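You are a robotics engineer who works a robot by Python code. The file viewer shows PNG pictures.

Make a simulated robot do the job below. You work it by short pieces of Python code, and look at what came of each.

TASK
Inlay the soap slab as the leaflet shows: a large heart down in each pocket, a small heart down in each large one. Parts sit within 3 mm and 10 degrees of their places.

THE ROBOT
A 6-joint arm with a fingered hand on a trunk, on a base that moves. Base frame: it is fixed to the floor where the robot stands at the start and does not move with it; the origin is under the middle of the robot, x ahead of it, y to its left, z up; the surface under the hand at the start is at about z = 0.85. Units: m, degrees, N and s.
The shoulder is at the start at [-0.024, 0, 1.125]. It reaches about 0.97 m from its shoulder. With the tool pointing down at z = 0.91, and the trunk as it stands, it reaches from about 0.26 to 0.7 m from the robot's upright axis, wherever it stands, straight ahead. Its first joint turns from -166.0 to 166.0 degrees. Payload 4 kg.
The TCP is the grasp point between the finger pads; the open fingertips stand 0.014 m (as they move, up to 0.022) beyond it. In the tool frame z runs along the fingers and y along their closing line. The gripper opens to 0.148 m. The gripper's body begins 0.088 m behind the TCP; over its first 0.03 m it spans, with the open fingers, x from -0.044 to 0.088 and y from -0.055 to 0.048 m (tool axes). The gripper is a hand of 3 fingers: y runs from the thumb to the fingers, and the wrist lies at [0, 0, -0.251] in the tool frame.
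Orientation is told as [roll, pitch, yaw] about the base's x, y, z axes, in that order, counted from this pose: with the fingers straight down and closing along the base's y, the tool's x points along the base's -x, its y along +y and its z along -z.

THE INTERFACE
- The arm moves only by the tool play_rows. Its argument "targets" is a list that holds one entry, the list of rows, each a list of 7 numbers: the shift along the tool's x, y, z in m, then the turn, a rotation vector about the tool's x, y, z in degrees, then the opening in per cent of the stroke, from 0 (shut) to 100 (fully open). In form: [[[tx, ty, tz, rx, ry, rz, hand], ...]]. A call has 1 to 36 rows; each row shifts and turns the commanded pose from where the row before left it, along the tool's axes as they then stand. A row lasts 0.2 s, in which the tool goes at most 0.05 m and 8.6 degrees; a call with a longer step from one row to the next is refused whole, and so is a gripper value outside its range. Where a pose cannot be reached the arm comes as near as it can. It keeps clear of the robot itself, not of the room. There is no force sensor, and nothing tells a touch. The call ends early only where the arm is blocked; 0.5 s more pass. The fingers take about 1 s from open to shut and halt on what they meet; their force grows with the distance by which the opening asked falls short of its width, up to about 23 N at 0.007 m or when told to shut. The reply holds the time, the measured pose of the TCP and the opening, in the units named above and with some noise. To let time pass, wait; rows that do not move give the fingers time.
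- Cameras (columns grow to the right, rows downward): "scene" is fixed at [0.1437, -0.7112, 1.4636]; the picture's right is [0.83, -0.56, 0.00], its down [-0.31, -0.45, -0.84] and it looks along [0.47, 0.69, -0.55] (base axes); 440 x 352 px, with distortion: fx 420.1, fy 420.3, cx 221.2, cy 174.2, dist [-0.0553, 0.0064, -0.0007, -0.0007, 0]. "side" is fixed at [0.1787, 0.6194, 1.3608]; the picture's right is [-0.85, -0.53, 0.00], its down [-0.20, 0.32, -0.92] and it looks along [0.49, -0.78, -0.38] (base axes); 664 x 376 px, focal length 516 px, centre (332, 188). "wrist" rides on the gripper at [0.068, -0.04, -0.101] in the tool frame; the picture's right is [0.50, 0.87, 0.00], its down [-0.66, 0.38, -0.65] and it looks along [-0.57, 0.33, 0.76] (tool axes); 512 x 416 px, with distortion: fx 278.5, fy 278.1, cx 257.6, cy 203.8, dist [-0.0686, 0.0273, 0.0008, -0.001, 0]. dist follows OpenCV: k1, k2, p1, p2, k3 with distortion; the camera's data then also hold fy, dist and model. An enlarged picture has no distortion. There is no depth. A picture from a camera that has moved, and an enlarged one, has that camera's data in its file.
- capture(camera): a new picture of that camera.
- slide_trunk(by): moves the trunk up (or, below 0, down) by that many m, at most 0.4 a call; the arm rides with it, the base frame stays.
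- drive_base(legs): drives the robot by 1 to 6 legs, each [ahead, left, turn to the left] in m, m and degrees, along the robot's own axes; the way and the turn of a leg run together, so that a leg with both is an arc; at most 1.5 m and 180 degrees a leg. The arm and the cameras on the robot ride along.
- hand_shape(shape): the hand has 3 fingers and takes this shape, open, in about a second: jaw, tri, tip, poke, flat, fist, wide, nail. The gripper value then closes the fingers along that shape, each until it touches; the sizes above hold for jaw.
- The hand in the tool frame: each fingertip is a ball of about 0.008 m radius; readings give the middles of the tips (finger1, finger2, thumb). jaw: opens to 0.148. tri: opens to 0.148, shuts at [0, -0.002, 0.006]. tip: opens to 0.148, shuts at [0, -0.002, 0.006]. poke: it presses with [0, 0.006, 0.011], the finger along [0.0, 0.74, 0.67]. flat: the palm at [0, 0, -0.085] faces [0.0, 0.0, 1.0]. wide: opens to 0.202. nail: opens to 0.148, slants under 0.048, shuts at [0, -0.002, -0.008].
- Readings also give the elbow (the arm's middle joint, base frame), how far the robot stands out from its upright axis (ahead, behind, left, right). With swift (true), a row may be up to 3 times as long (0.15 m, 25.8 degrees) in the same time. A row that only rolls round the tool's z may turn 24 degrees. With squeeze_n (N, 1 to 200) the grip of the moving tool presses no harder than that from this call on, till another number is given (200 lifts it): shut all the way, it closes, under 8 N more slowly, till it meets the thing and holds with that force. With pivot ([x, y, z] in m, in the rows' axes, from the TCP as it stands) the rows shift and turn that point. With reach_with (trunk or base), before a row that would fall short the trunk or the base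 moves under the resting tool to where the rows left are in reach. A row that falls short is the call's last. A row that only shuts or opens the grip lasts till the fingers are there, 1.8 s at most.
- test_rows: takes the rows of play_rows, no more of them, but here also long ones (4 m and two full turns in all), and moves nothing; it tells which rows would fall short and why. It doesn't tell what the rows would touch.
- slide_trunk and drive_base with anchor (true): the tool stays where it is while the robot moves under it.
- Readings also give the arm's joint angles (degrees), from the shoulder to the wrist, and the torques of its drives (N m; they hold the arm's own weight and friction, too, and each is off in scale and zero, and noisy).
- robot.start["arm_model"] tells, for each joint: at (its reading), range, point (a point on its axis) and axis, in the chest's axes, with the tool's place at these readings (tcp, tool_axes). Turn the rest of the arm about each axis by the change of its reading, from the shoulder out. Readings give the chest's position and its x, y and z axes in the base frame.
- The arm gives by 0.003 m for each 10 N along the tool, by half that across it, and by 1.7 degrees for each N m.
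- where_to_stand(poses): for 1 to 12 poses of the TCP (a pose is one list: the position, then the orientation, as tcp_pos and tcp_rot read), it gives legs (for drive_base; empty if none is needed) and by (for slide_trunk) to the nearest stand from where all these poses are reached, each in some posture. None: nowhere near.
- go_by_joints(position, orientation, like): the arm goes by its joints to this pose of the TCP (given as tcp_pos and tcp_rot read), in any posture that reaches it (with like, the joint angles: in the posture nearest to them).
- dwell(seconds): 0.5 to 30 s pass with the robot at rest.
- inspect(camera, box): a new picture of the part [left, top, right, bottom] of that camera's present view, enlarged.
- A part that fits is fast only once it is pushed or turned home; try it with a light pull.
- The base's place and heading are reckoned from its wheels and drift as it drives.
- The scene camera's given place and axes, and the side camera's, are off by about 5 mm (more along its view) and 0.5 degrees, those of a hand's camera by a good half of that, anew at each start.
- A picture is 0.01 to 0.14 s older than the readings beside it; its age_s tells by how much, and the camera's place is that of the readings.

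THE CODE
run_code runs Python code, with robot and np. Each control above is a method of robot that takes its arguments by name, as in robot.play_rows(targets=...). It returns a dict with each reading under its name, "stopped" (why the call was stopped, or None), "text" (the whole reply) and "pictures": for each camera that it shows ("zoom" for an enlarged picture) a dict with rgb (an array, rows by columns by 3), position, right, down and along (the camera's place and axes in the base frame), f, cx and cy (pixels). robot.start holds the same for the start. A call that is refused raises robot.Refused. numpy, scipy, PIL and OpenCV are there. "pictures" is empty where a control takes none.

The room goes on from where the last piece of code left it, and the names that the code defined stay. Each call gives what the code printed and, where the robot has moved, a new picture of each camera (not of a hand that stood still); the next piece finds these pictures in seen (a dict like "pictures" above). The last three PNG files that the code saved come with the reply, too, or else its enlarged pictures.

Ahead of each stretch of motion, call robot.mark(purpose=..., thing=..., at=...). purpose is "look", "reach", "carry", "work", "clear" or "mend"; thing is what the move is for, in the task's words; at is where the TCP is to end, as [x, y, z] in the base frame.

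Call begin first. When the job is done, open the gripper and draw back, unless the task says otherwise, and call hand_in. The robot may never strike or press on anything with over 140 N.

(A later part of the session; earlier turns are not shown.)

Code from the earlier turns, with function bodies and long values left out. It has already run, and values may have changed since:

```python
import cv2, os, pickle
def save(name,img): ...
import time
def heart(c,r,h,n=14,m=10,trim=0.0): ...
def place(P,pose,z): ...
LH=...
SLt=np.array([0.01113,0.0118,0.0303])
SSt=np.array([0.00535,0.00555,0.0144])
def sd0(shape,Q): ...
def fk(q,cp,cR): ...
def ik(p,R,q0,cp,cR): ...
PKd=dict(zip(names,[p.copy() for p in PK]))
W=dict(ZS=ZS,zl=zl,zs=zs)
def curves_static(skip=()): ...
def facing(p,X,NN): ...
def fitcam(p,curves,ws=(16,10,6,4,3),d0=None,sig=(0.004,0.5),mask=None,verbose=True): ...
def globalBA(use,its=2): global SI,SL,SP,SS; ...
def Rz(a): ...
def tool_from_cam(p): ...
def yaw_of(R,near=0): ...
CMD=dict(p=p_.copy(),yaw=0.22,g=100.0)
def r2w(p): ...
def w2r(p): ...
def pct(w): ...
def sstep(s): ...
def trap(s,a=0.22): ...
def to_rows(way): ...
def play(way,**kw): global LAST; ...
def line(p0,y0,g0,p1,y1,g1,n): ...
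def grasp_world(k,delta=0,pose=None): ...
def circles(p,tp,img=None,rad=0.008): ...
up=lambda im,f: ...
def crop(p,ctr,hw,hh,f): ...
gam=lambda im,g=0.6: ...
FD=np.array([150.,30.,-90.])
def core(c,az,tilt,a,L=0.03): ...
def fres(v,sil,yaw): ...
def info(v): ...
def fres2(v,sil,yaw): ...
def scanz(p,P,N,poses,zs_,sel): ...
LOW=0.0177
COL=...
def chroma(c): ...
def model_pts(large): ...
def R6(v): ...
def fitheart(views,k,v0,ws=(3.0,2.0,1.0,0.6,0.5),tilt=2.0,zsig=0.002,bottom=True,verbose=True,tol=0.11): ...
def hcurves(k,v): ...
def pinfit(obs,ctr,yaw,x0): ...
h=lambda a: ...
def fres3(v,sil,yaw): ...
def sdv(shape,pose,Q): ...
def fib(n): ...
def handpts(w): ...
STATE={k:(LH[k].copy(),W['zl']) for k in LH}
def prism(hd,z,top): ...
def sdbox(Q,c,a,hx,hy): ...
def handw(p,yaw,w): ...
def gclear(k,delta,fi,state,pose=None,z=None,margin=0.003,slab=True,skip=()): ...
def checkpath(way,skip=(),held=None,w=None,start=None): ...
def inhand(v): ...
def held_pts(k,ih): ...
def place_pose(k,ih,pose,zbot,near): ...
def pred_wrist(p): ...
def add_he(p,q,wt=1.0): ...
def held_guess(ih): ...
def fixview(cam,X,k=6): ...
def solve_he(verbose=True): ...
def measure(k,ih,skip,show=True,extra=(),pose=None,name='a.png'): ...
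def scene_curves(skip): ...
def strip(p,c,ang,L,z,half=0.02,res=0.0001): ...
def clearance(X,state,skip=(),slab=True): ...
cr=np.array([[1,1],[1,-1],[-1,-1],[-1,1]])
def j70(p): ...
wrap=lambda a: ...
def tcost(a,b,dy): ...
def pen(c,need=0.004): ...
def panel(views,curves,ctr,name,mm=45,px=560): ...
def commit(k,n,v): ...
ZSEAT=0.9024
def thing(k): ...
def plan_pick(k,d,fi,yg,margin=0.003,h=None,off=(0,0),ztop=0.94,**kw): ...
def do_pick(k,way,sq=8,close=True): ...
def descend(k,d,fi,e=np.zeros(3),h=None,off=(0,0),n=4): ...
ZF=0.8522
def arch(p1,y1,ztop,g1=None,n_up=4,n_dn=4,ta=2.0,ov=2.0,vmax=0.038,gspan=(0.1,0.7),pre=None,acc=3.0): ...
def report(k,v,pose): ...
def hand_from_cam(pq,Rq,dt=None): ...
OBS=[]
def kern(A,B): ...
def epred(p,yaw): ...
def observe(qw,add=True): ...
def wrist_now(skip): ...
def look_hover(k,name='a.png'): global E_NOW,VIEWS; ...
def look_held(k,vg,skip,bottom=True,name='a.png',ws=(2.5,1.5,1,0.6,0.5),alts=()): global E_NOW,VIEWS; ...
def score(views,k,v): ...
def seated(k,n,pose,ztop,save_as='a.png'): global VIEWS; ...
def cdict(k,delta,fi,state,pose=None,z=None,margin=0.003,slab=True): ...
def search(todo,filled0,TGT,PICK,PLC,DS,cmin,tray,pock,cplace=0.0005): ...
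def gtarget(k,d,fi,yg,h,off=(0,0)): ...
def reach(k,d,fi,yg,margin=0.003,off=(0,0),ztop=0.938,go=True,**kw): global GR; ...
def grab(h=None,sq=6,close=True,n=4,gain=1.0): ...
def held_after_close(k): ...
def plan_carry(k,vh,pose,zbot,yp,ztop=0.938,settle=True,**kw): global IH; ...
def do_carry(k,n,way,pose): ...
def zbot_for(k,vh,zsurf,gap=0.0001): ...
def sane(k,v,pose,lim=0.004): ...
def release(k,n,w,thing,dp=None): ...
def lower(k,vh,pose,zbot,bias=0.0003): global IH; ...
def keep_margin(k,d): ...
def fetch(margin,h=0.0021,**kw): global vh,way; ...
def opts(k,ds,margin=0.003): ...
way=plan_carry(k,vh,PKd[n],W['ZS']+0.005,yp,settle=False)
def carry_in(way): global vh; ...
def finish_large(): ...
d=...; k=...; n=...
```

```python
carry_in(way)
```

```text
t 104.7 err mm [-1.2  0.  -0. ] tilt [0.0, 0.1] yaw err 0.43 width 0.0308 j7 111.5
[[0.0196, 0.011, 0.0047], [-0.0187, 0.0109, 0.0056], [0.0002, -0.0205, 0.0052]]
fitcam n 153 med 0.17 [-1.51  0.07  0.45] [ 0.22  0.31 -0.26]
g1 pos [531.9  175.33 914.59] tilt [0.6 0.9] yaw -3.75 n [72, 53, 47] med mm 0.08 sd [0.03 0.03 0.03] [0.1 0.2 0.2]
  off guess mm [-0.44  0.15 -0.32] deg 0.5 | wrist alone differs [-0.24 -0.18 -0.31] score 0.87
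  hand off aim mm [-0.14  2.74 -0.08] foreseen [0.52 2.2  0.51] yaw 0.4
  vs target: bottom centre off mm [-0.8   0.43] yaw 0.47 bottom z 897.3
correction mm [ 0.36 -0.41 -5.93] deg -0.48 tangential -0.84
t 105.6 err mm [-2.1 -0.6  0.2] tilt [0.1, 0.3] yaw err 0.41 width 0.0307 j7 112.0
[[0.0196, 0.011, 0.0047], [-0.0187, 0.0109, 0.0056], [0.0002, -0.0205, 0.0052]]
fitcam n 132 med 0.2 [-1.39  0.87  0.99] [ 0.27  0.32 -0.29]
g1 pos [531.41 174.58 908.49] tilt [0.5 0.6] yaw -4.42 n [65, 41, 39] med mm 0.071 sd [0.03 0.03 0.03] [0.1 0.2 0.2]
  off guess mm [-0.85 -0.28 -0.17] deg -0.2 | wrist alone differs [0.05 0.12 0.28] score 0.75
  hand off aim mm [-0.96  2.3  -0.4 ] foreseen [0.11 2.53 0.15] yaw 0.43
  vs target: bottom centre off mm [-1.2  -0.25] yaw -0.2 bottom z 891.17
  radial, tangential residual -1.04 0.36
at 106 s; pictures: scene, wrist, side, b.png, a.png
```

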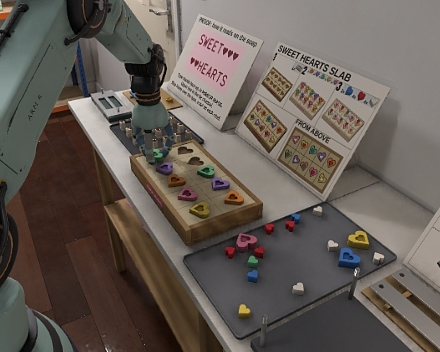

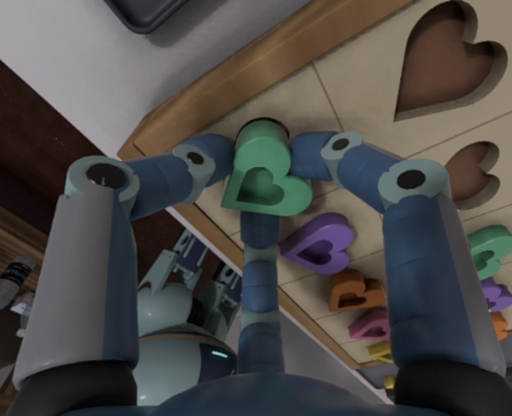

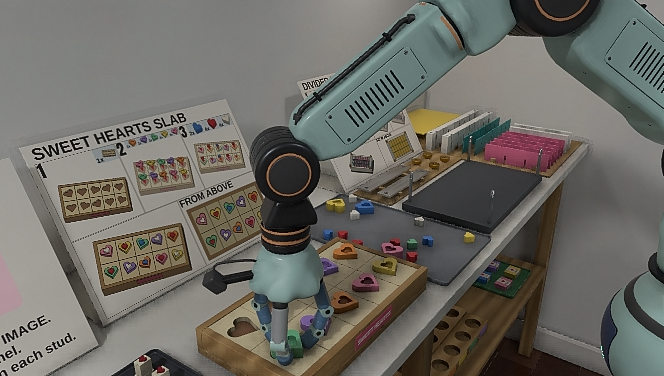

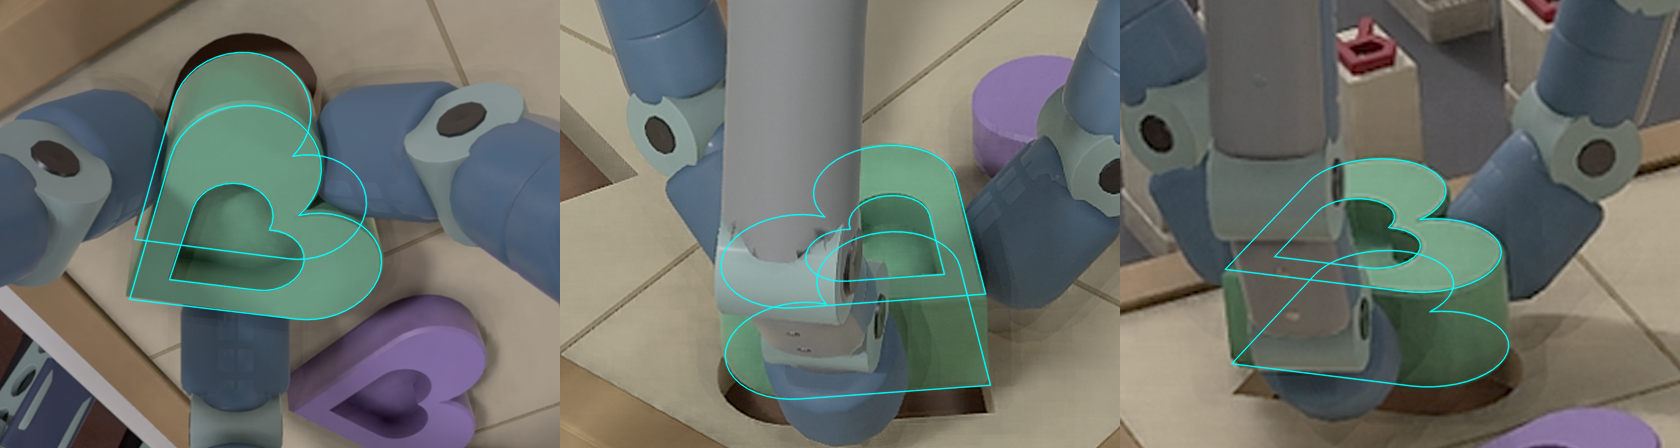

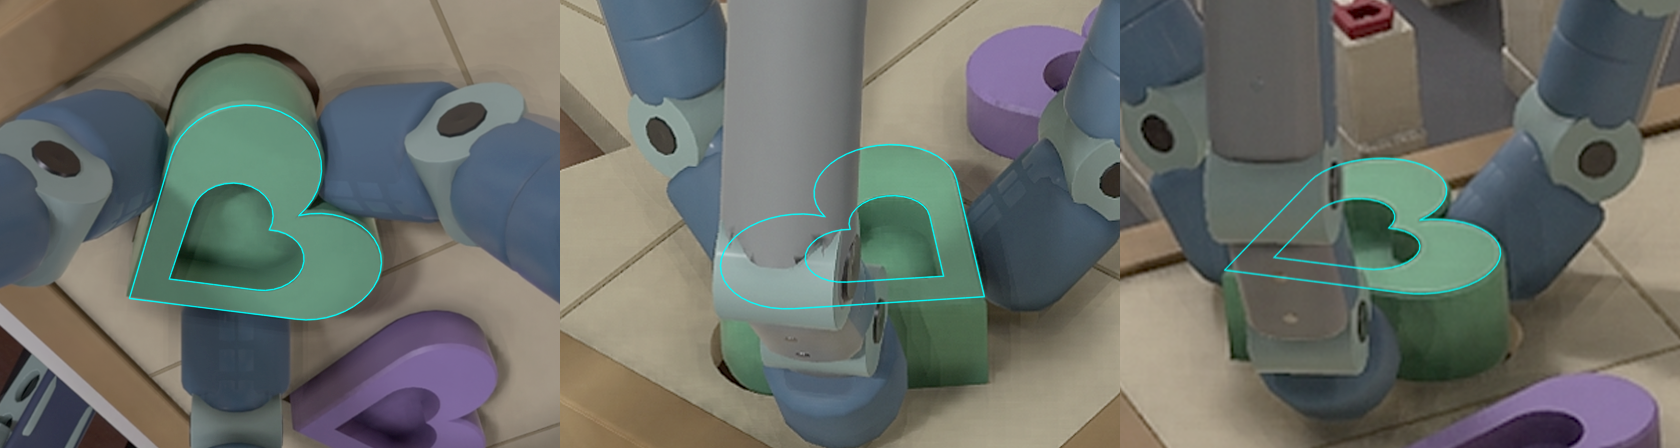

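```python
print(finish_large())
from scipy.optimize import differential_evolution
def fingerpts(w,dense=600):
    out=[]; F=fib(dense)
    for i in range(3):
        tau=np.radians((46+(45-w*1e3)*0.55) if i<2 else (26+(45-w*1e3)*0.33)); ax=np.array([np.sin(tau),0,np.cos(tau)]); o=np.array([np.cos(tau),0,-np.sin(tau)]); y=np.array([0,1.,0])
        c=np.array([w/2+0.0085,0,-0.006])+0.0026*o
        P=[c+0.0103*F[F@ax<0.05]]; a=np.linspace(0,2*np.pi,36,endpoint=False)
        for l in np.arange(0.002,0.0161,0.002): P.append(c+l*ax+0.0103*(np.cos(a)[:,None]*o+np.sin(a)[:,None]*y))
        P=np.vstack(P); P=P[P[:,2]<0.004]; P[:,2]+=-LOW+0.0182
        out.append(P@Rz(FD[i]).T)
    return out
def tight(k,fi,dx,dy,d,w,h,state,detail=False):
    xy,th,wd=grasp_world(k,d,state[k][0]); p=np.r_[xy+[dx,dy],ZF+h+LOW]; R=Rz(th-FD[fi]).T
    res={}
    for ww,own in ((w,True),(grasp_world(k,0)[2],False)):
        X=np.vstack(fingerpts(ww))@R+p; Q=X[:,:2]; z=X[:,2]
        for j,(po,top) in state.items():
            if (j==k and not own) or np.linalg.norm(po[:2]-xy)>0.08: continue
            c=prism(sdv(SLt if j in LH else SSt,po,Q),z,top).min(); res[j]=min(res.get(j,1),c)
        tr=sdbox(Q,np.array([0.6045,-0.2727]),np.radians(-4.3),0.1925,0.1115)
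        res['rim']=min(res.get('rim',1),prism(-(tr+0.0031),z,0.8577).min())
    if detail: return sorted((round(float(c)*1e3,1),j) for j,c in res.items())[:4]
    return min(res.values())
def best_tight(k,fi,h,state,dr=(-45,45),lim=0.005):
    w0=grasp_world(k,0)[2]
    s=differential_evolution(lambda v:-tight(k,fi,v[0],v[1],v[2],v[3],h,state)*1e3+0.004*abs(v[2])+20*np.hypot(v[0],v[1]),[(-lim,lim),(-lim,lim),dr,(w0+0.002,w0+0.022)],maxiter=25,popsize=10,seed=1,polish=False,tol=0.01)
    v=s.x; print(k,'fi',fi,'h',h,'off',(v[:2]*1e3).round(1),'delta',round(v[2],1),'w',round(v[3]*1e3,1),tight(k,fi,*v,h,state,True)); return v
t0=time.time()
for f_ in range(3): best_tight('p2',f_,0.0025,STATE,dr=(-40,0))
print(time.time()-t0)
```

```text
t 106.4 err mm [-2.3 -0.7  0. ] tilt [0.1, 0.3] yaw err 0.41 width 0.0367 j7 112.0
[[0.0211, 0.0118, 0.005], [-0.0214, 0.0123, 0.0055], [-0.0007, -0.0246, 0.0043]]
fitcam n 131 med 0.29 [-1.32  0.89  0.89] [ 0.26  0.35 -0.27]
g1 pos [530.99 175.04 902.36] tilt [0.1 0.4] yaw -4.37 n [63, 47, 41] med mm 0.068 sd [0.02 0.03 0.03] [0.1 0.2 0.2]
  off place mm [-1.44  0.03 -0.04] deg -0.1 score 0.88
True
p2 fi 0 h 0.0025 off [-0.7  0.5] delta -18.5 w 38.6 [(0.3, 'gs'), (0.3, 'p2'), (0.3, 'r4'), (0.3, 'rim')]
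p2 fi 1 h 0.0025 off [-0.1  0.1] delta -19.9 w 38.1 [(0.2, 'gs'), (0.2, 'r4'), (0.3, 'p2'), (0.6, 'rim')]
p2 fi 2 h 0.0025 off [-4.9  1.2] delta -10.5 w 42.4 [(0.6, 'p2'), (0.6, 'r4'), (0.6, 'rim'), (2.2, 'gs')]
28.077706813812256
at 106 s; pictures: scene, wrist, side, c.png
```

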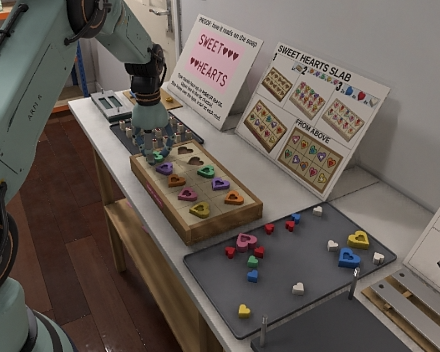

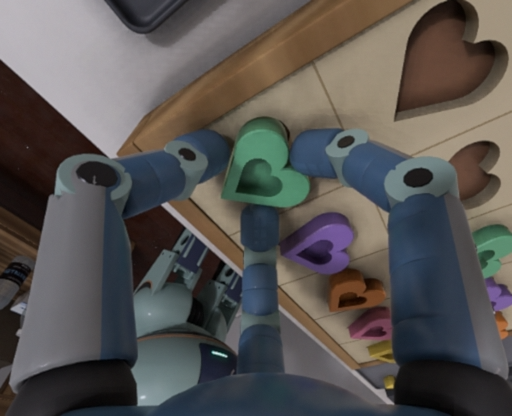

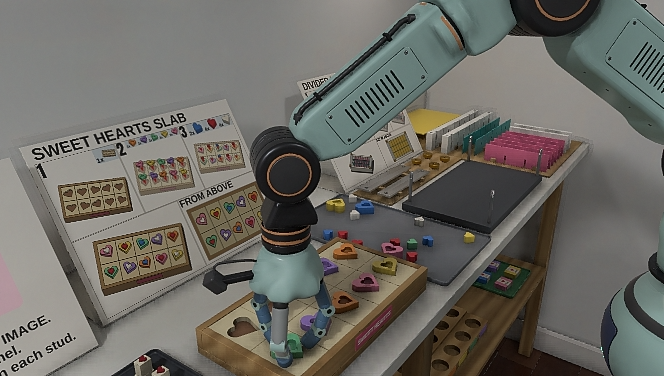

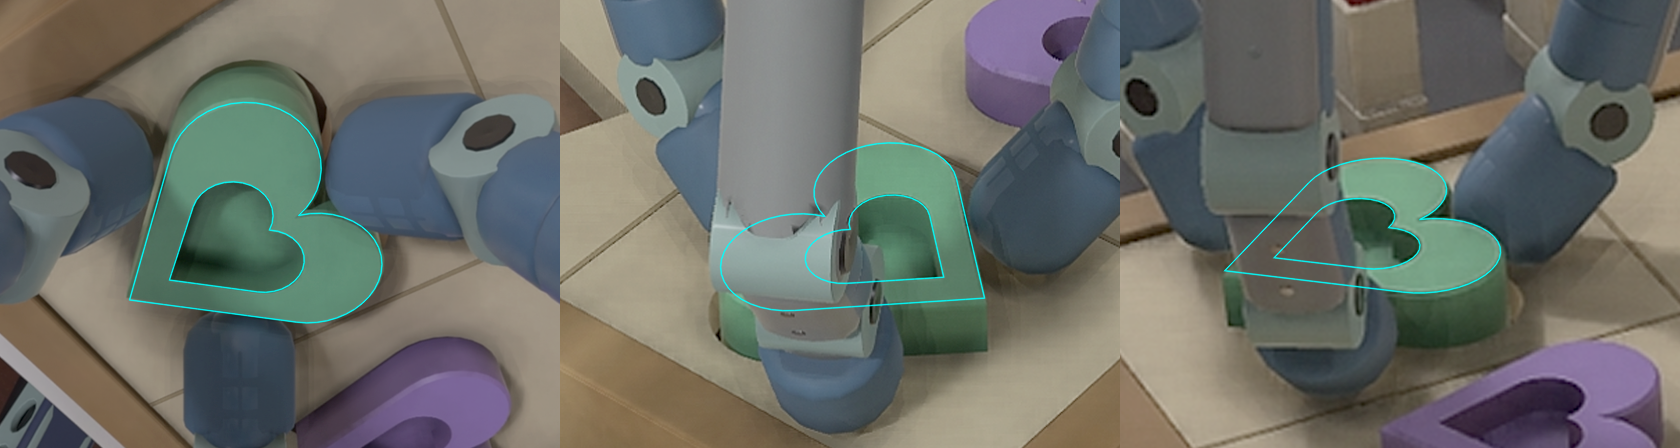

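```python
def tight1(k,fi,dx,dy,d,w,h,state):
    xy,th,wd=grasp_world(k,d,state[k][0]); p=np.r_[xy+[dx,dy],ZF+h+LOW]; X=np.vstack(fingerpts(w))@Rz(th-FD[fi]).T+p; Q=X[:,:2]; z=X[:,2]; res={}
    for j,(po,top) in state.items():
        if np.linalg.norm(po[:2]-xy)<0.08: res[j]=prism(sdv(SLt if j in LH else SSt,po,Q),z,top).min()
    tr=sdbox(Q,np.array([0.6045,-0.2727]),np.radians(-4.3),0.1925,0.1115); res['rim']=prism(-(tr+0.0031),z,0.8577).min()
    return {j:round(float(c)*1e3,1) for j,c in res.items() if c<0.006}
for d_,off in ((-22,(0,0)),(-25,(0,0)),(-18,(-0.002,0.0005)),(-15,(-0.003,0.0005))):
    wd=grasp_world('p2',d_)[2]; print('delta',d_,off,round(wd*1e3,1))
    for h_,m_ in ((0.010,0.006),(0.0055,0.006),(0.004,0.004),(0.003,0.002),(0.002,0),(0.002,-0.003)): print('   ',h_,round((wd+m_)*1e3,1),tight1('p2',2,*off,d_,wd+m_,h_,STATE))
fig=np.full((900,900,3),255,np.uint8)
def topview(k,fi,dx,dy,d,w,h,state,name='a.png',S=7000):
    xy,th,wd=grasp_world(k,d,state[k][0]); img=np.full((800,800,3),255,np.uint8)
    tp=lambda Q: np.round(np.c_[400-(Q[:,1]-xy[1])*S,400-(Q[:,0]-xy[0])*S]).astype(np.int32)
    for j,(po,top) in state.items(): cv2.fillPoly(img,[tp(place(heart(*(SLt if j in LH else SSt),n=20)[0],po,0))],COL.get(j[0],(0,0,255)))
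    for o in (0,0.003): cv2.polylines(img,[tp(place(cr*[0.1925-o,0.1115-o],[0.6045,-0.2727,np.radians(-4.3)],0))],True,(0,0,0),1)
    for P in fingerpts(w):
        X=P@Rz(th-FD[fi]).T+np.r_[xy+[dx,dy],ZF+h+LOW]
        for zt,c in ((W['zl'],(0,0,255)),(W['zs'],(0,160,255)),(0.8577,(0,0,0))):
            m=X[:,2]<zt
            if m.sum()>3: cv2.polylines(img,[cv2.convexHull(tp(X[m]))],True,c,1)
    return img
save('a.png',np.hstack([topview('p2',2,0,0,-24,0.043,0.004,STATE),topview('y1',0,0,0,0,0.038,0.002,STATE)]))
```

```text
delta -22 (0, 0) 37.9
    0.01 43.9 {'p2': 3.2, 'r4': 2.5, 'gs': 5.1, 'rim': 5.3}
    0.0055 43.9 {'p2': 2.9, 'r4': 1.1, 'gs': 3.0, 'rim': 1.1}
    0.004 41.9 {'p2': 1.9, 'r4': 1.0, 'gs': 3.2, 'rim': 0.2}
    0.003 39.9 {'p2': 0.9, 'r4': 1.0, 'gs': 3.4, 'rim': -0.0}
    0.002 37.9 {'p2': -0.1, 'r4': 1.0, 'gs': 3.7, 'rim': 0.0}
    0.002 34.9 {'p2': -1.6, 'r4': 1.2, 'gs': 4.9, 'rim': 0.5}
delta -25 (0, 0) 38.9
    0.01 44.9 {'p2': 3.2, 'r4': 4.1, 'gs': 4.6, 'rim': 5.0}
    0.0055 44.9 {'p2': 2.9, 'r4': 2.9, 'gs': 2.7, 'rim': 0.7}
    0.004 42.9 {'p2': 1.9, 'r4': 2.6, 'gs': 2.9, 'rim': -0.2}
    0.003 40.9 {'p2': 0.9, 'r4': 2.5, 'gs': 3.2, 'rim': -0.4}
    0.002 38.9 {'p2': -0.1, 'r4': 2.5, 'gs': 3.6, 'rim': -0.7}
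    0.002 35.9 {'p2': -1.6, 'r4': 2.5, 'gs': 4.7, 'rim': 0.0}
delta -18 (-0.002, 0.0005) 36.5
    0.01 42.5 {'p2': 1.5, 'r4': 2.6, 'gs': 5.5, 'rim': 5.8}
    0.0055 42.5 {'p2': 1.3, 'r4': 1.2, 'gs': 3.5, 'rim': 1.8}
    0.004 40.5 {'p2': 0.3, 'r4': 1.1, 'gs': 3.7, 'rim': 0.9}
    0.003 38.5 {'p2': -0.6, 'r4': 1.2, 'gs': 4.0, 'rim': 0.6}
    0.002 36.5 {'p2': -1.6, 'r4': 1.3, 'gs': 4.2, 'rim': 0.6}
    0.002 33.5 {'p2': -3.0, 'r4': 1.4, 'gs': 5.4, 'rim': 1.2}
delta -15 (-0.003, 0.0005) 35.6
    0.01 41.6 {'p2': 0.8, 'r4': 2.2, 'gs': 5.7}
    0.0055 41.6 {'p2': 0.5, 'r4': 0.8, 'gs': 3.7, 'rim': 2.4}
    0.004 39.6 {'p2': -0.4, 'r4': 0.9, 'gs': 3.8, 'rim': 1.7}
    0.003 37.6 {'p2': -1.4, 'r4': 0.8, 'gs': 4.2, 'rim': 1.5}
    0.002 35.6 {'p2': -2.3, 'r4': 1.0, 'gs': 4.4, 'rim': 1.3}
    0.002 32.6 {'p2': -3.7, 'r4': 1.3, 'gs': 5.5, 'rim': 2.2}
at 106 s; pictures: a.png
```

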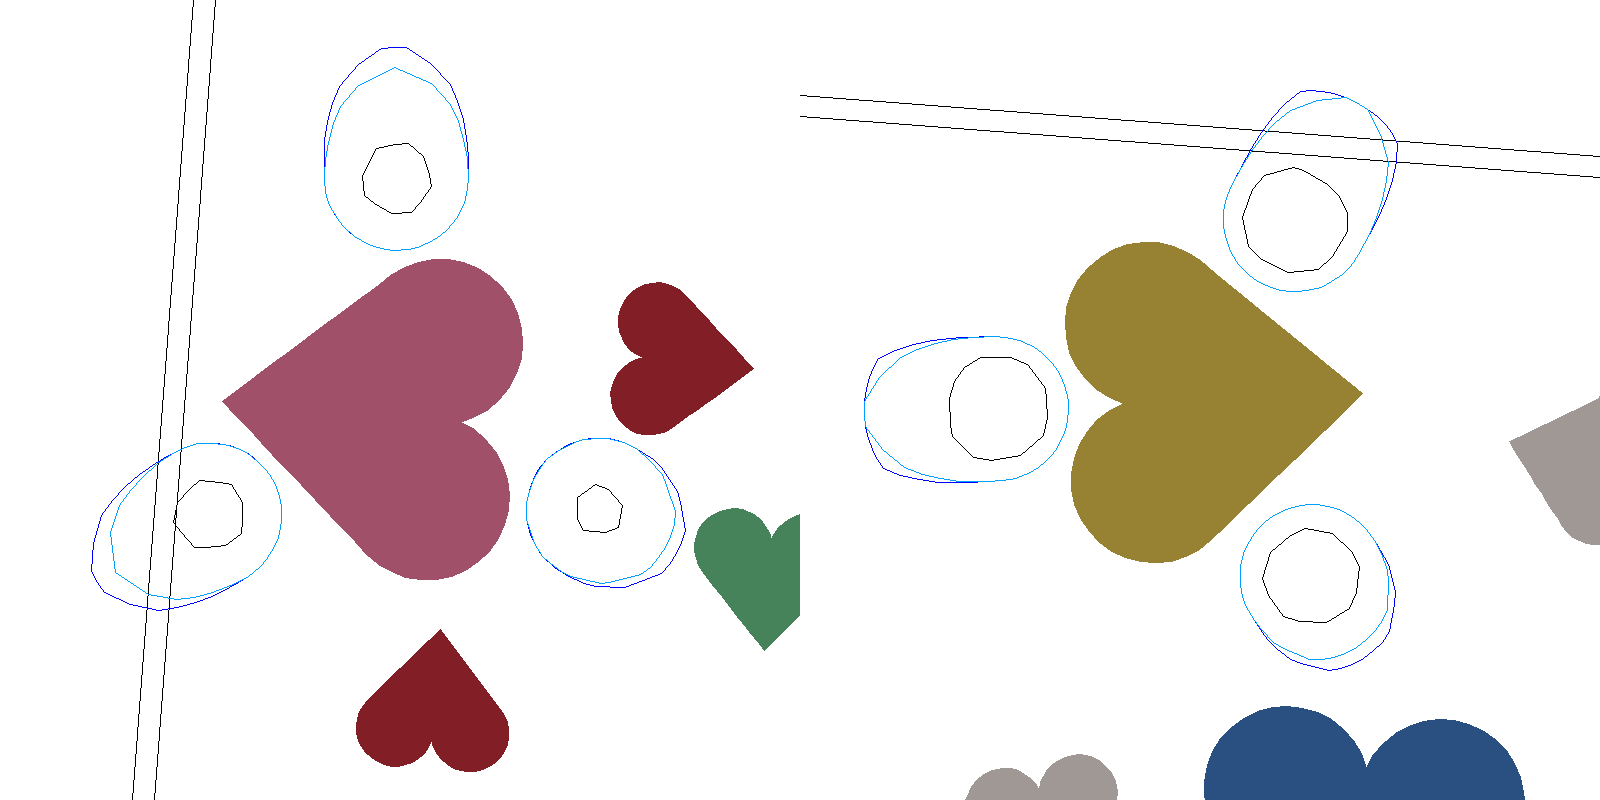

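```python
k,n,d,fi,yg,yp='p2','B1',-23,2,-28,108
v=reach(k,d,fi,yg,margin=0.0025)
```

```text
clear 1slab 5g1 14g1 17v2 17v2 17v2 17o2 17o2 18o2 19o2 18p1 18p1 18o1 18o1 19y2 21y2 21box 17box 18box 14p2 11p2
p2 rows 21 0.024 8.2 every row is in reach
t 111.0 err mm [-1.5 -0.  -0.2] tilt [0.2, 0.1] yaw err -0.1 width 0.0426 j7 -57.4
[[0.0248, 0.0136, 0.0059], [-0.025, 0.0153, 0.0059], [0.0003, -0.0286, 0.0058]]
fitcam n 82 med 0.3 [-0.73 -1.3  -0.35] [-0.04  0.14  0.14]
p2 pos [ 550.28 -195.72  870.18] tilt [0.1 0.2] yaw -94.88 n [77, 34, 57] med mm 0.053 sd [0.03 0.02 0.03] [0.1 0.1 0.1]
  heart off its known place mm [ 0.06 -0.11 -0.03] deg 0.1
  hand off aim mm [-0.23 -0.21 -0.84] foreseen [ 0.9   0.23 -0.31] yaw -0.02
at 111 s; pictures: scene, wrist, side, a.png
```

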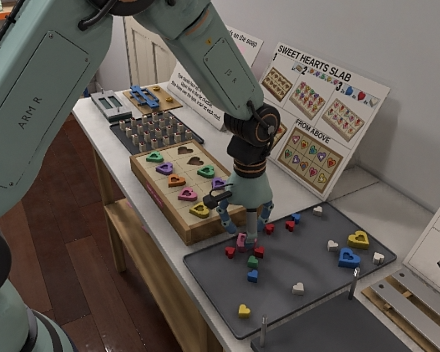

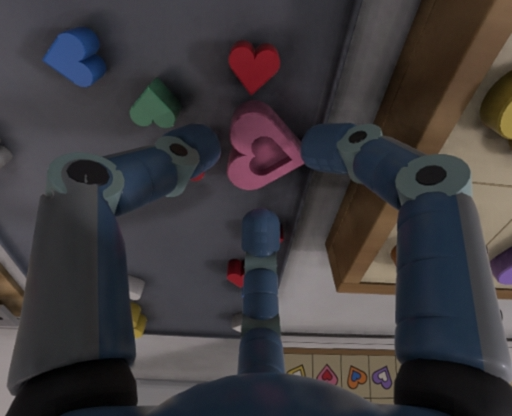

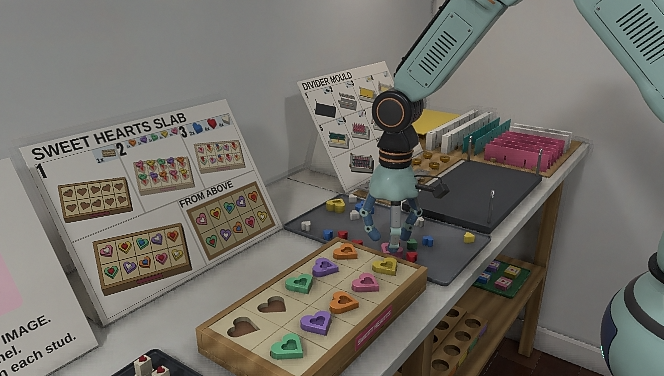

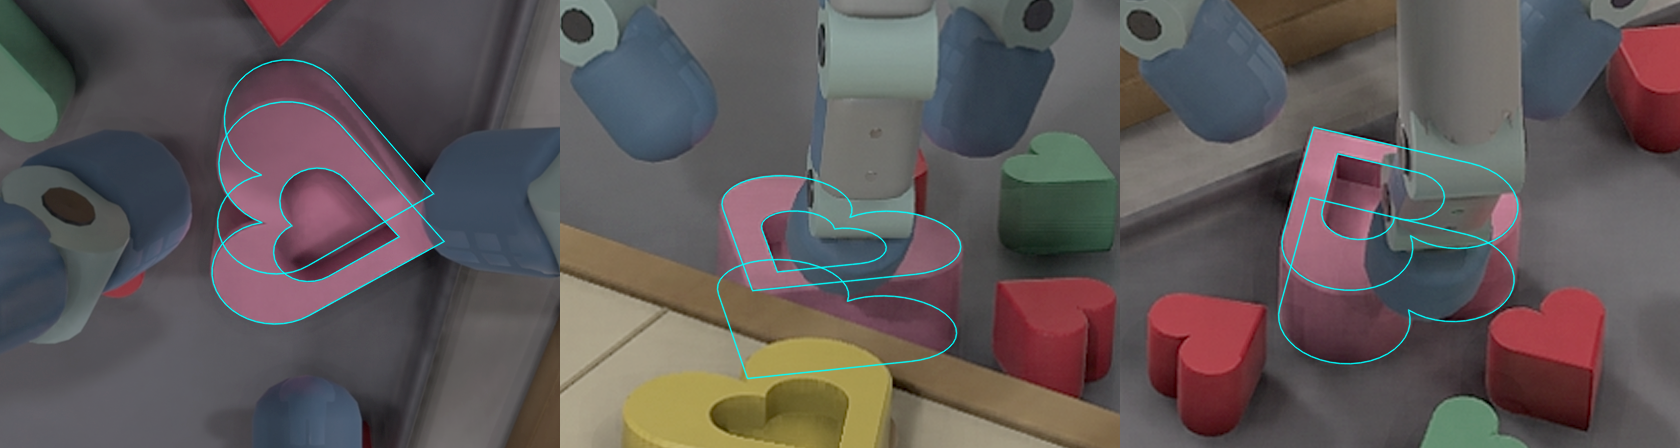

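```python
def look_hover(k,name='a.png'):
    global VIEWS,E_NOW
    qw=wrist_now([]); po,top=STATE[k]; vg=np.array([*po[:2],top,0,0,po[2]])
    qs,qc=fixview('side',vg[:3]),fixview('scene',vg[:3]); VIEWS=[qw,qs,qc]
    v=fitheart(VIEWS,k,vg,ws=(2.5,1.5,1,0.6,0.5),tilt=0.3,zsig=0.0003)
    print('  heart off its known place mm',((v[:3]-vg[:3])*1e3).round(2),'deg',np.degrees(v[5]-vg[5]).round(1))
    E_NOW=observe(qw); panel(VIEWS,hcurves(k,v),v[:3],name,mm=50 if k in LH else 35)
    return v,E_NOW
OBS.pop(); v,e=look_hover(k)
pw,y1,wd=gtarget(k,d,fi,CMD['yaw'],0.0024); p1=w2r(pw-E_NOW); p0=CMD['p'].copy(); g0=CMD['g']; print((p1-p0)*1e3,wd)
way=[(np.r_[p0[:2]+(p1-p0)[:2]*a,p1[2]+dz],y1,g) for a,dz,g in ((0.7,0.019,g0),(1,0.012,g0),(1,0.006,g0),(1,0.0025,g0),(1,0.0008,pct(0.0392)),(1,0,pct(0.0392)),(1,0,pct(0.0392)))]
checkpath([(a+E_NOW,b,c) for a,b,c in way],start=(p0+E_NOW,y1,g0))
print(clearance(handw(pw,y1,0.039),STATE)[:6])
```

```text
fitcam n 136 med 0.29 [-0.52 -1.26 -0.29] [-0.02  0.06  0.13]
p2 pos [ 550.28 -195.73  870.19] tilt [0.  0.2] yaw -94.92 n [78, 34, 57] med mm 0.057 sd [0.03 0.02 0.04] [0.1 0.1 0.1]
  heart off its known place mm [ 0.   -0.   -0.02] deg -0.0
  hand off aim mm [-0.18 -0.19 -0.89] foreseen [ 0.9   0.23 -0.31] yaw -0.06
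[  1.13119244   0.32417467 -22.02022018] 0.0382207103955295
clear 8p2 4p2 2r4 1rim -0rim -0rim -0rim
[(np.float64(-0.00022718752025933388), 'rim'), (np.float64(0.0003980277513391103), 'p2'), (np.float64(0.0015633870704744373), 'r4'), (np.float64(0.0036261142675414223), 'gs'), (np.float64(0.01059708527148196), 'box'), (np.float64(0.010802339823717205), 'r2')]
at 111 s; pictures: a.png
```

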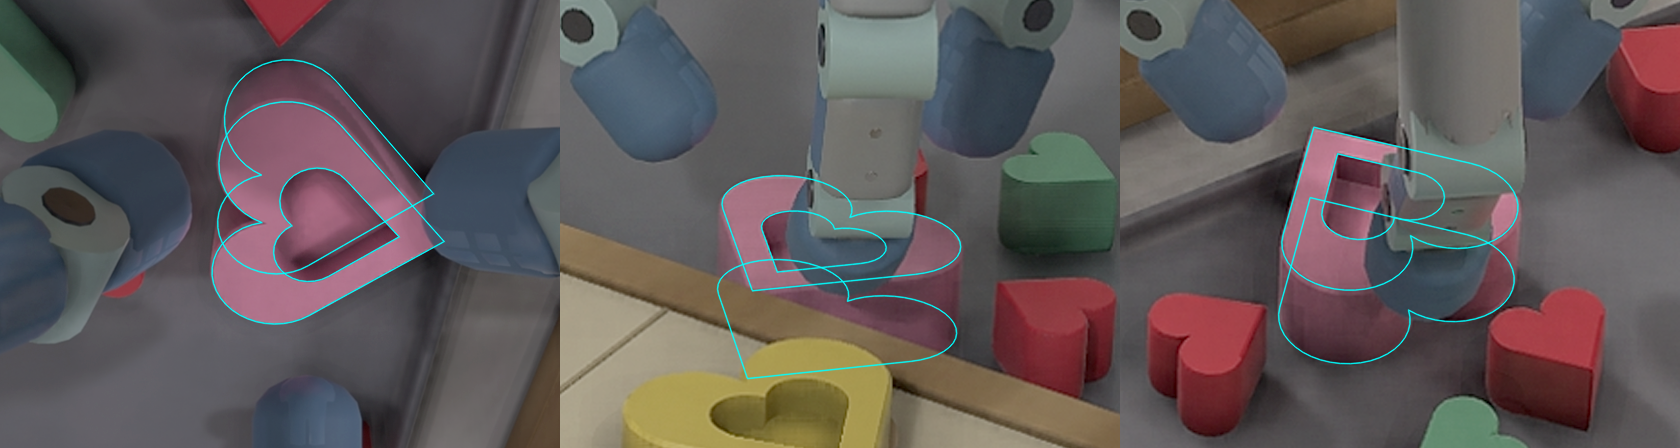

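```python
way=[(a+[-0.0003,-0.0002,0],b,c) for a,b,c in way]
robot.mark(purpose='reach',thing=thing(k),at=[float(a) for a in way[-1][0]])
r=play(way); print(r['fingertips'])
v,e=look_hover(k)
print('tips above floor mm',(r2w(CMD['p'])[2]+e[2]-LOW-ZF)*1e3)
```

```text
t 112.5 err mm [-0.8 -1.  -0.3] tilt [0.3, 0.1] yaw err 0.38 width 0.0407 j7 -57.9
[[0.0245, 0.0142, 0.0045], [-0.0247, 0.0129, 0.0057], [-0.0004, -0.0264, 0.0064]]
fitcam n 102 med 0.52 [-0.03 -1.45  1.38] [-0.3  -0.11 -0.65]
p2 pos [ 550.61 -195.95  870.  ] tilt [-1.  -0.1] yaw -97.19 n [77, 34, 54] med mm 0.071 sd [0.03 0.02 0.03] [0.2 0.1 0.2]
  heart off its known place mm [ 0.33 -0.23 -0.21] deg -2.3
  hand off aim mm [ 1.01 -0.2  -2.04] foreseen [ 0.66  0.14 -0.44] yaw 0.42
tips above floor mm 1.2483911431714345
at 113 s; pictures: scene, wrist, side, a.png
```

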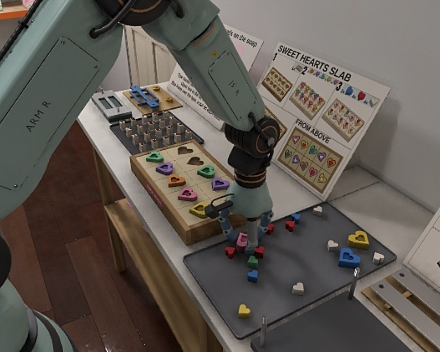

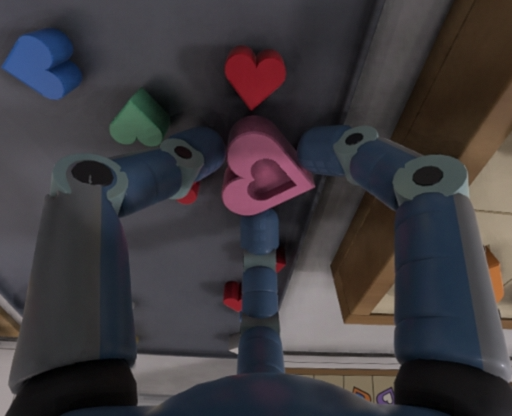

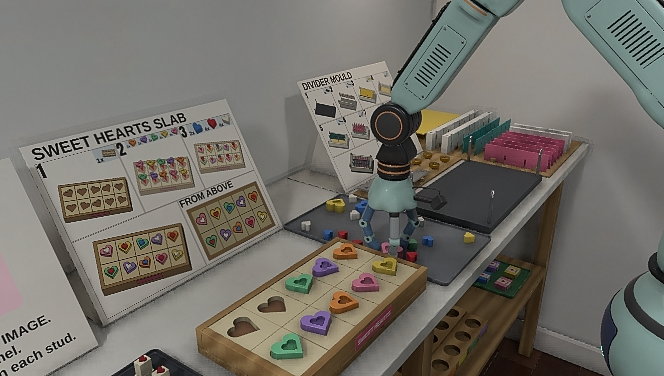

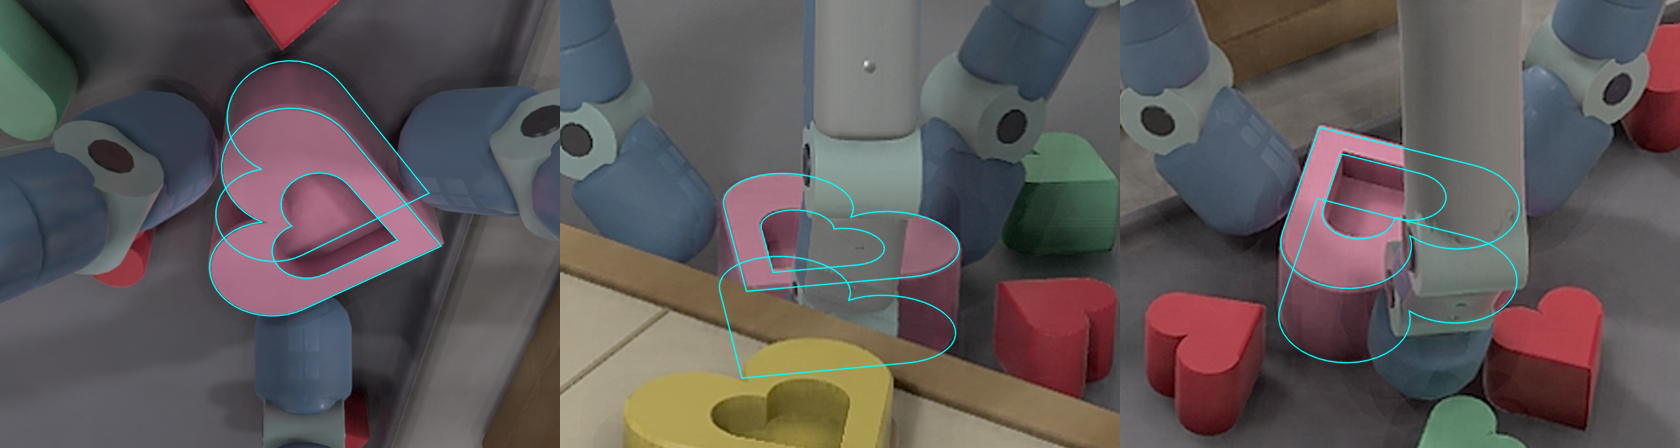

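```python
OBS.pop(); STATE[k]=(v[[0,1,5]],STATE[k][1])
r=play([(CMD['p'].copy(),CMD['yaw'],0.0)],squeeze_n=6); print(r['fingertips'])
vh=held_after_close(k)
way=plan_carry(k,vh,PKd[n],W['ZS']+0.005,yp,settle=True,ta=2.4)
```

```text
t 113.4 err mm [-0.9 -0.9 -0.3] tilt [0.3, 0.1] yaw err 0.38 width 0.0319 j7 -57.9
[[0.0187, 0.0118, 0.0051], [-0.0182, 0.0097, 0.0049], [-0.0002, -0.0233, 0.0047]]
fitcam n 64 med 0.3 [-0.87 -0.59  0.97] [-0.08  0.24 -0.2 ]
p2 pos [ 548.61 -198.46  870.57] tilt [ 1.7 -0.6] yaw -110.6 n [69, 43, 56] med mm 0.068 sd [0.04 0.03 0.03] [0.1 0.1 0.1]
  off guess mm [-2.   -2.51 -0.14] deg -13.4 | wrist alone differs [ 0.17  0.06 -0.3 ] score 0.93
  hand off aim mm [ 1.01 -0.21 -1.44] foreseen [ 0.66  0.14 -0.44] yaw 0.31
clear 2r4 7r3 26box 36box 28box 24box 18o1 15o1 15o1 15o1 15v1 15v1 15v1 15g2 15g2 15g2 15g2 23g2 25slab 25slab 20slab 9slab 4slab
p2 rows 23 0.022 8.3 every row is in reach
at 113 s; pictures: scene, wrist, side, a.png
```

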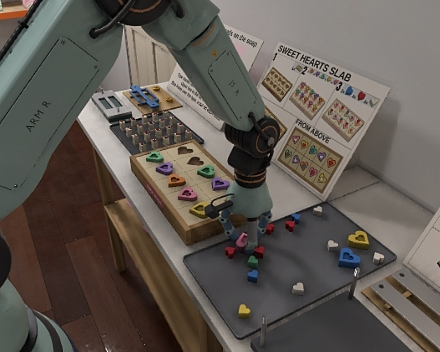

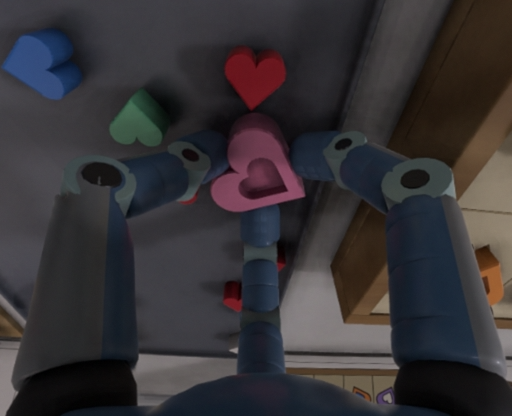

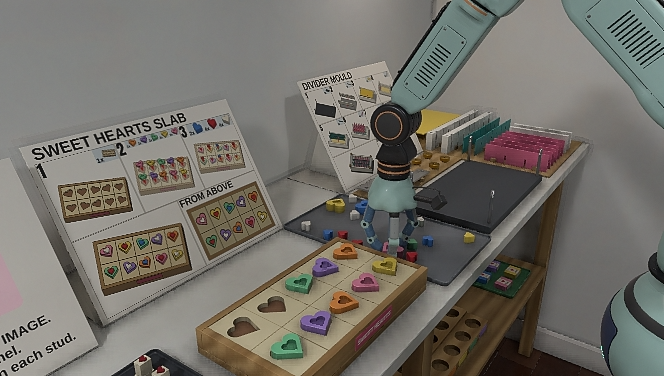

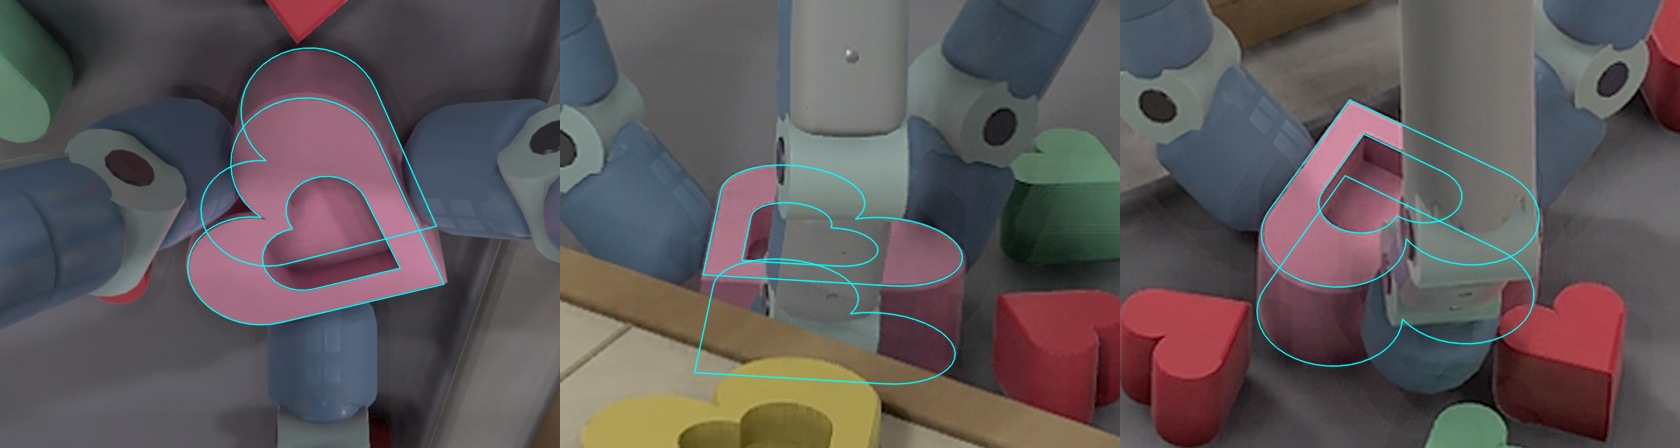

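```python
carry_in(way)
```

```text
t 118.4 err mm [-2.4 -2.3 -0.3] tilt [-0.3, -0.3] yaw err 0.1 width 0.0307 j7 -160.5
[[0.0198, 0.0101, 0.0053], [-0.0166, 0.0102, 0.0052], [-0.0002, -0.0233, 0.0047]]
fitcam n 90 med 0.18 [ 0.37 -1.05 -0.04] [-0.24 -0.12 -0.15]
p2 pos [619.05 170.94 914.73] tilt [1.  1.1] yaw 26.2 n [66, 38, 58] med mm 0.063 sd [0.02 0.03 0.03] [0.1 0.2 0.2]
  off guess mm [ 2.71 -1.39 -0.14] deg 5.4 | wrist alone differs [-0.22  0.11 -0.3 ] score 0.87
  hand off aim mm [-0.21  2.43 -0.67] foreseen [-0.47  2.75 -0.33] yaw 0.04
  vs target: bottom centre off mm [ 2.64 -1.7 ] yaw 5.41 bottom z 897.4
correction mm [-2.98  1.76 -6.03] deg -5.42 tangential 3.19
t 119.7 err mm [-2.5 -1.  -1.5] tilt [0.0, 0.0] yaw err 0.22 width 0.0307 j7 -154.8
[[0.0198, 0.0101, 0.0053], [-0.0166, 0.0102, 0.0052], [-0.0002, -0.0233, 0.0047]]
fitcam n 92 med 0.27 [ 0.57 -1.1   0.56] [-0.18  0.12 -0.1 ]
p2 pos [615.52 171.36 907.9 ] tilt [0.7 0.8] yaw 20.66 n [68, 29, 48] med mm 0.065 sd [0.03 0.03 0.03] [0.1 0.2 0.1]
  off guess mm [-0.88 -0.46 -0.8 ] deg -0.1 | wrist alone differs [ 0.23 -0.26  0.53] score 0.87
  hand off aim mm [-0.84  1.93 -1.39] foreseen [-0.35  2.63 -0.48] yaw 0.16
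  vs target: bottom centre off mm [-1.08 -0.75] yaw -0.14 bottom z 890.57
  radial, tangential residual -1.23 -0.28
at 120 s; pictures: scene, wrist, side, b.png, a.png
```

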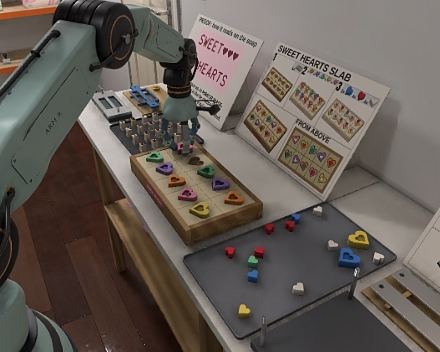

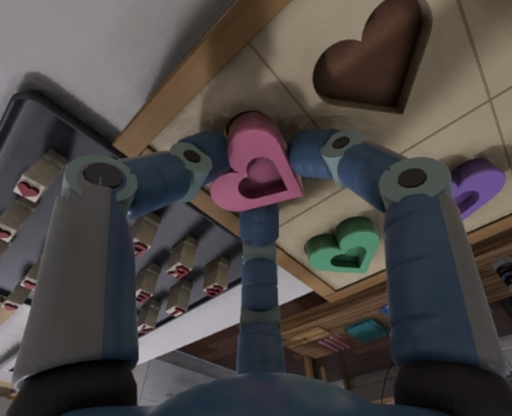

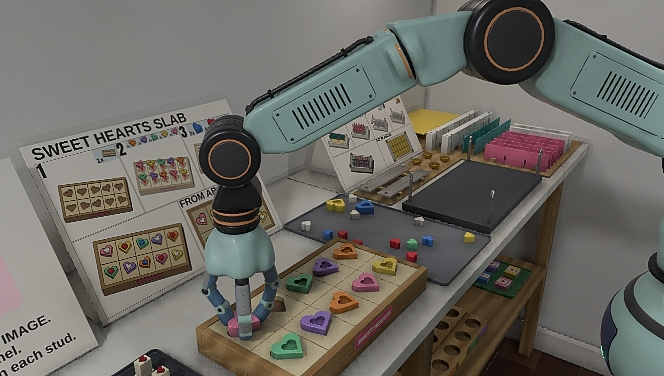

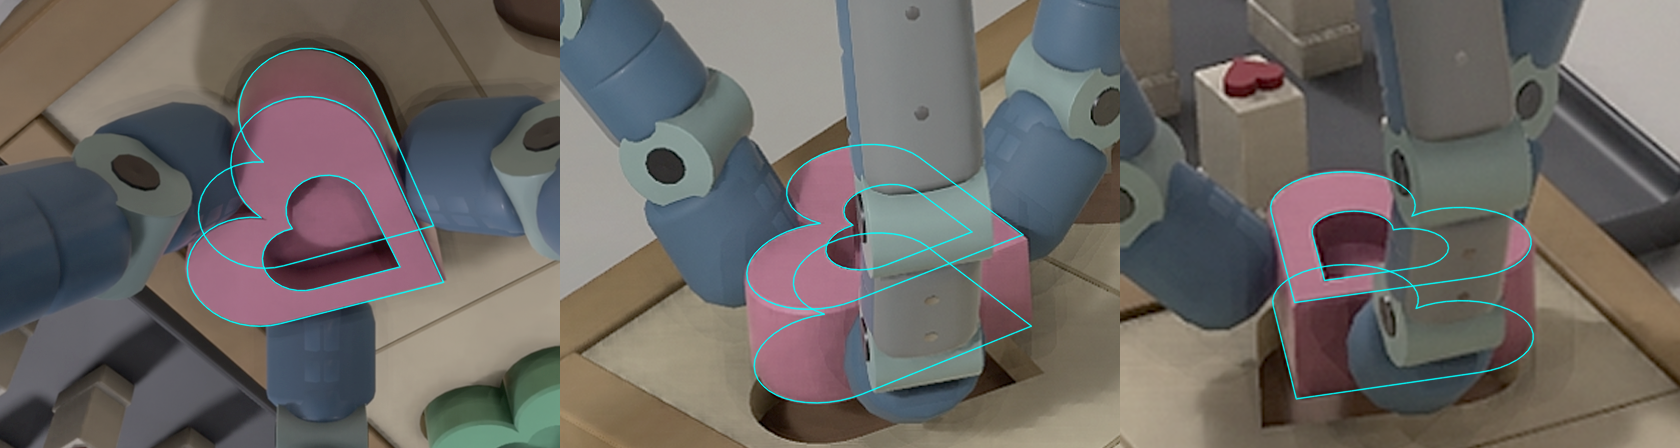

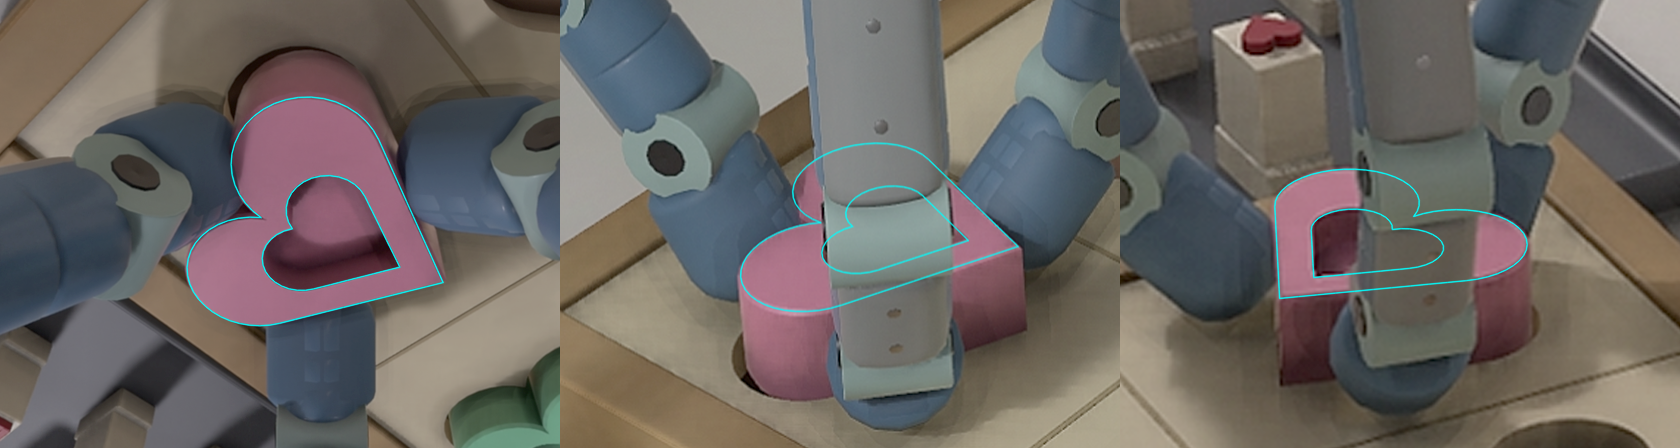

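```python
if finish_large():
    k,n,d,fi,yg,yp='y1','B2',0,1,62.3,-34.2
    for off in ((0,0),(-0.0008,0.0003)):
        print([tight1('y1',1,*off,d_,0.038,0.002,STATE) for d_ in (0,2,4)])
```

```text
t 121.0 err mm [-2.5 -1.  -1.3] tilt [0.0, 0.0] yaw err 0.22 width 0.0376 j7 -154.8
[[0.0235, 0.0133, 0.0072], [-0.023, 0.0122, 0.006], [0.0002, -0.0267, 0.0053]]
fitcam n 91 med 0.3 [ 0.45 -0.64  0.14] [-0.16  0.07 -0.18]
p2 pos [615.47 171.6  902.34] tilt [-0. -0.] yaw 18.79 n [65, 30, 45] med mm 0.058 sd [0.03 0.04 0.03] [0.1 0.1 0.2]
  off place mm [-0.87 -0.73 -0.06] deg -2.0 score 0.84
[{'y1': 2.6, 'blue': 1.9, 'rim': 1.3}, {'y1': 2.5, 'blue': 3.1, 'rim': 0.7}, {'y1': 2.3, 'blue': 4.3, 'rim': 0.4}]
[{'y1': 2.6, 'blue': 1.1, 'rim': 1.8}, {'y1': 2.5, 'blue': 2.2, 'rim': 1.3}, {'y1': 2.3, 'blue': 3.5, 'rim': 0.9}]
at 121 s; pictures: scene, wrist, side, c.png
```

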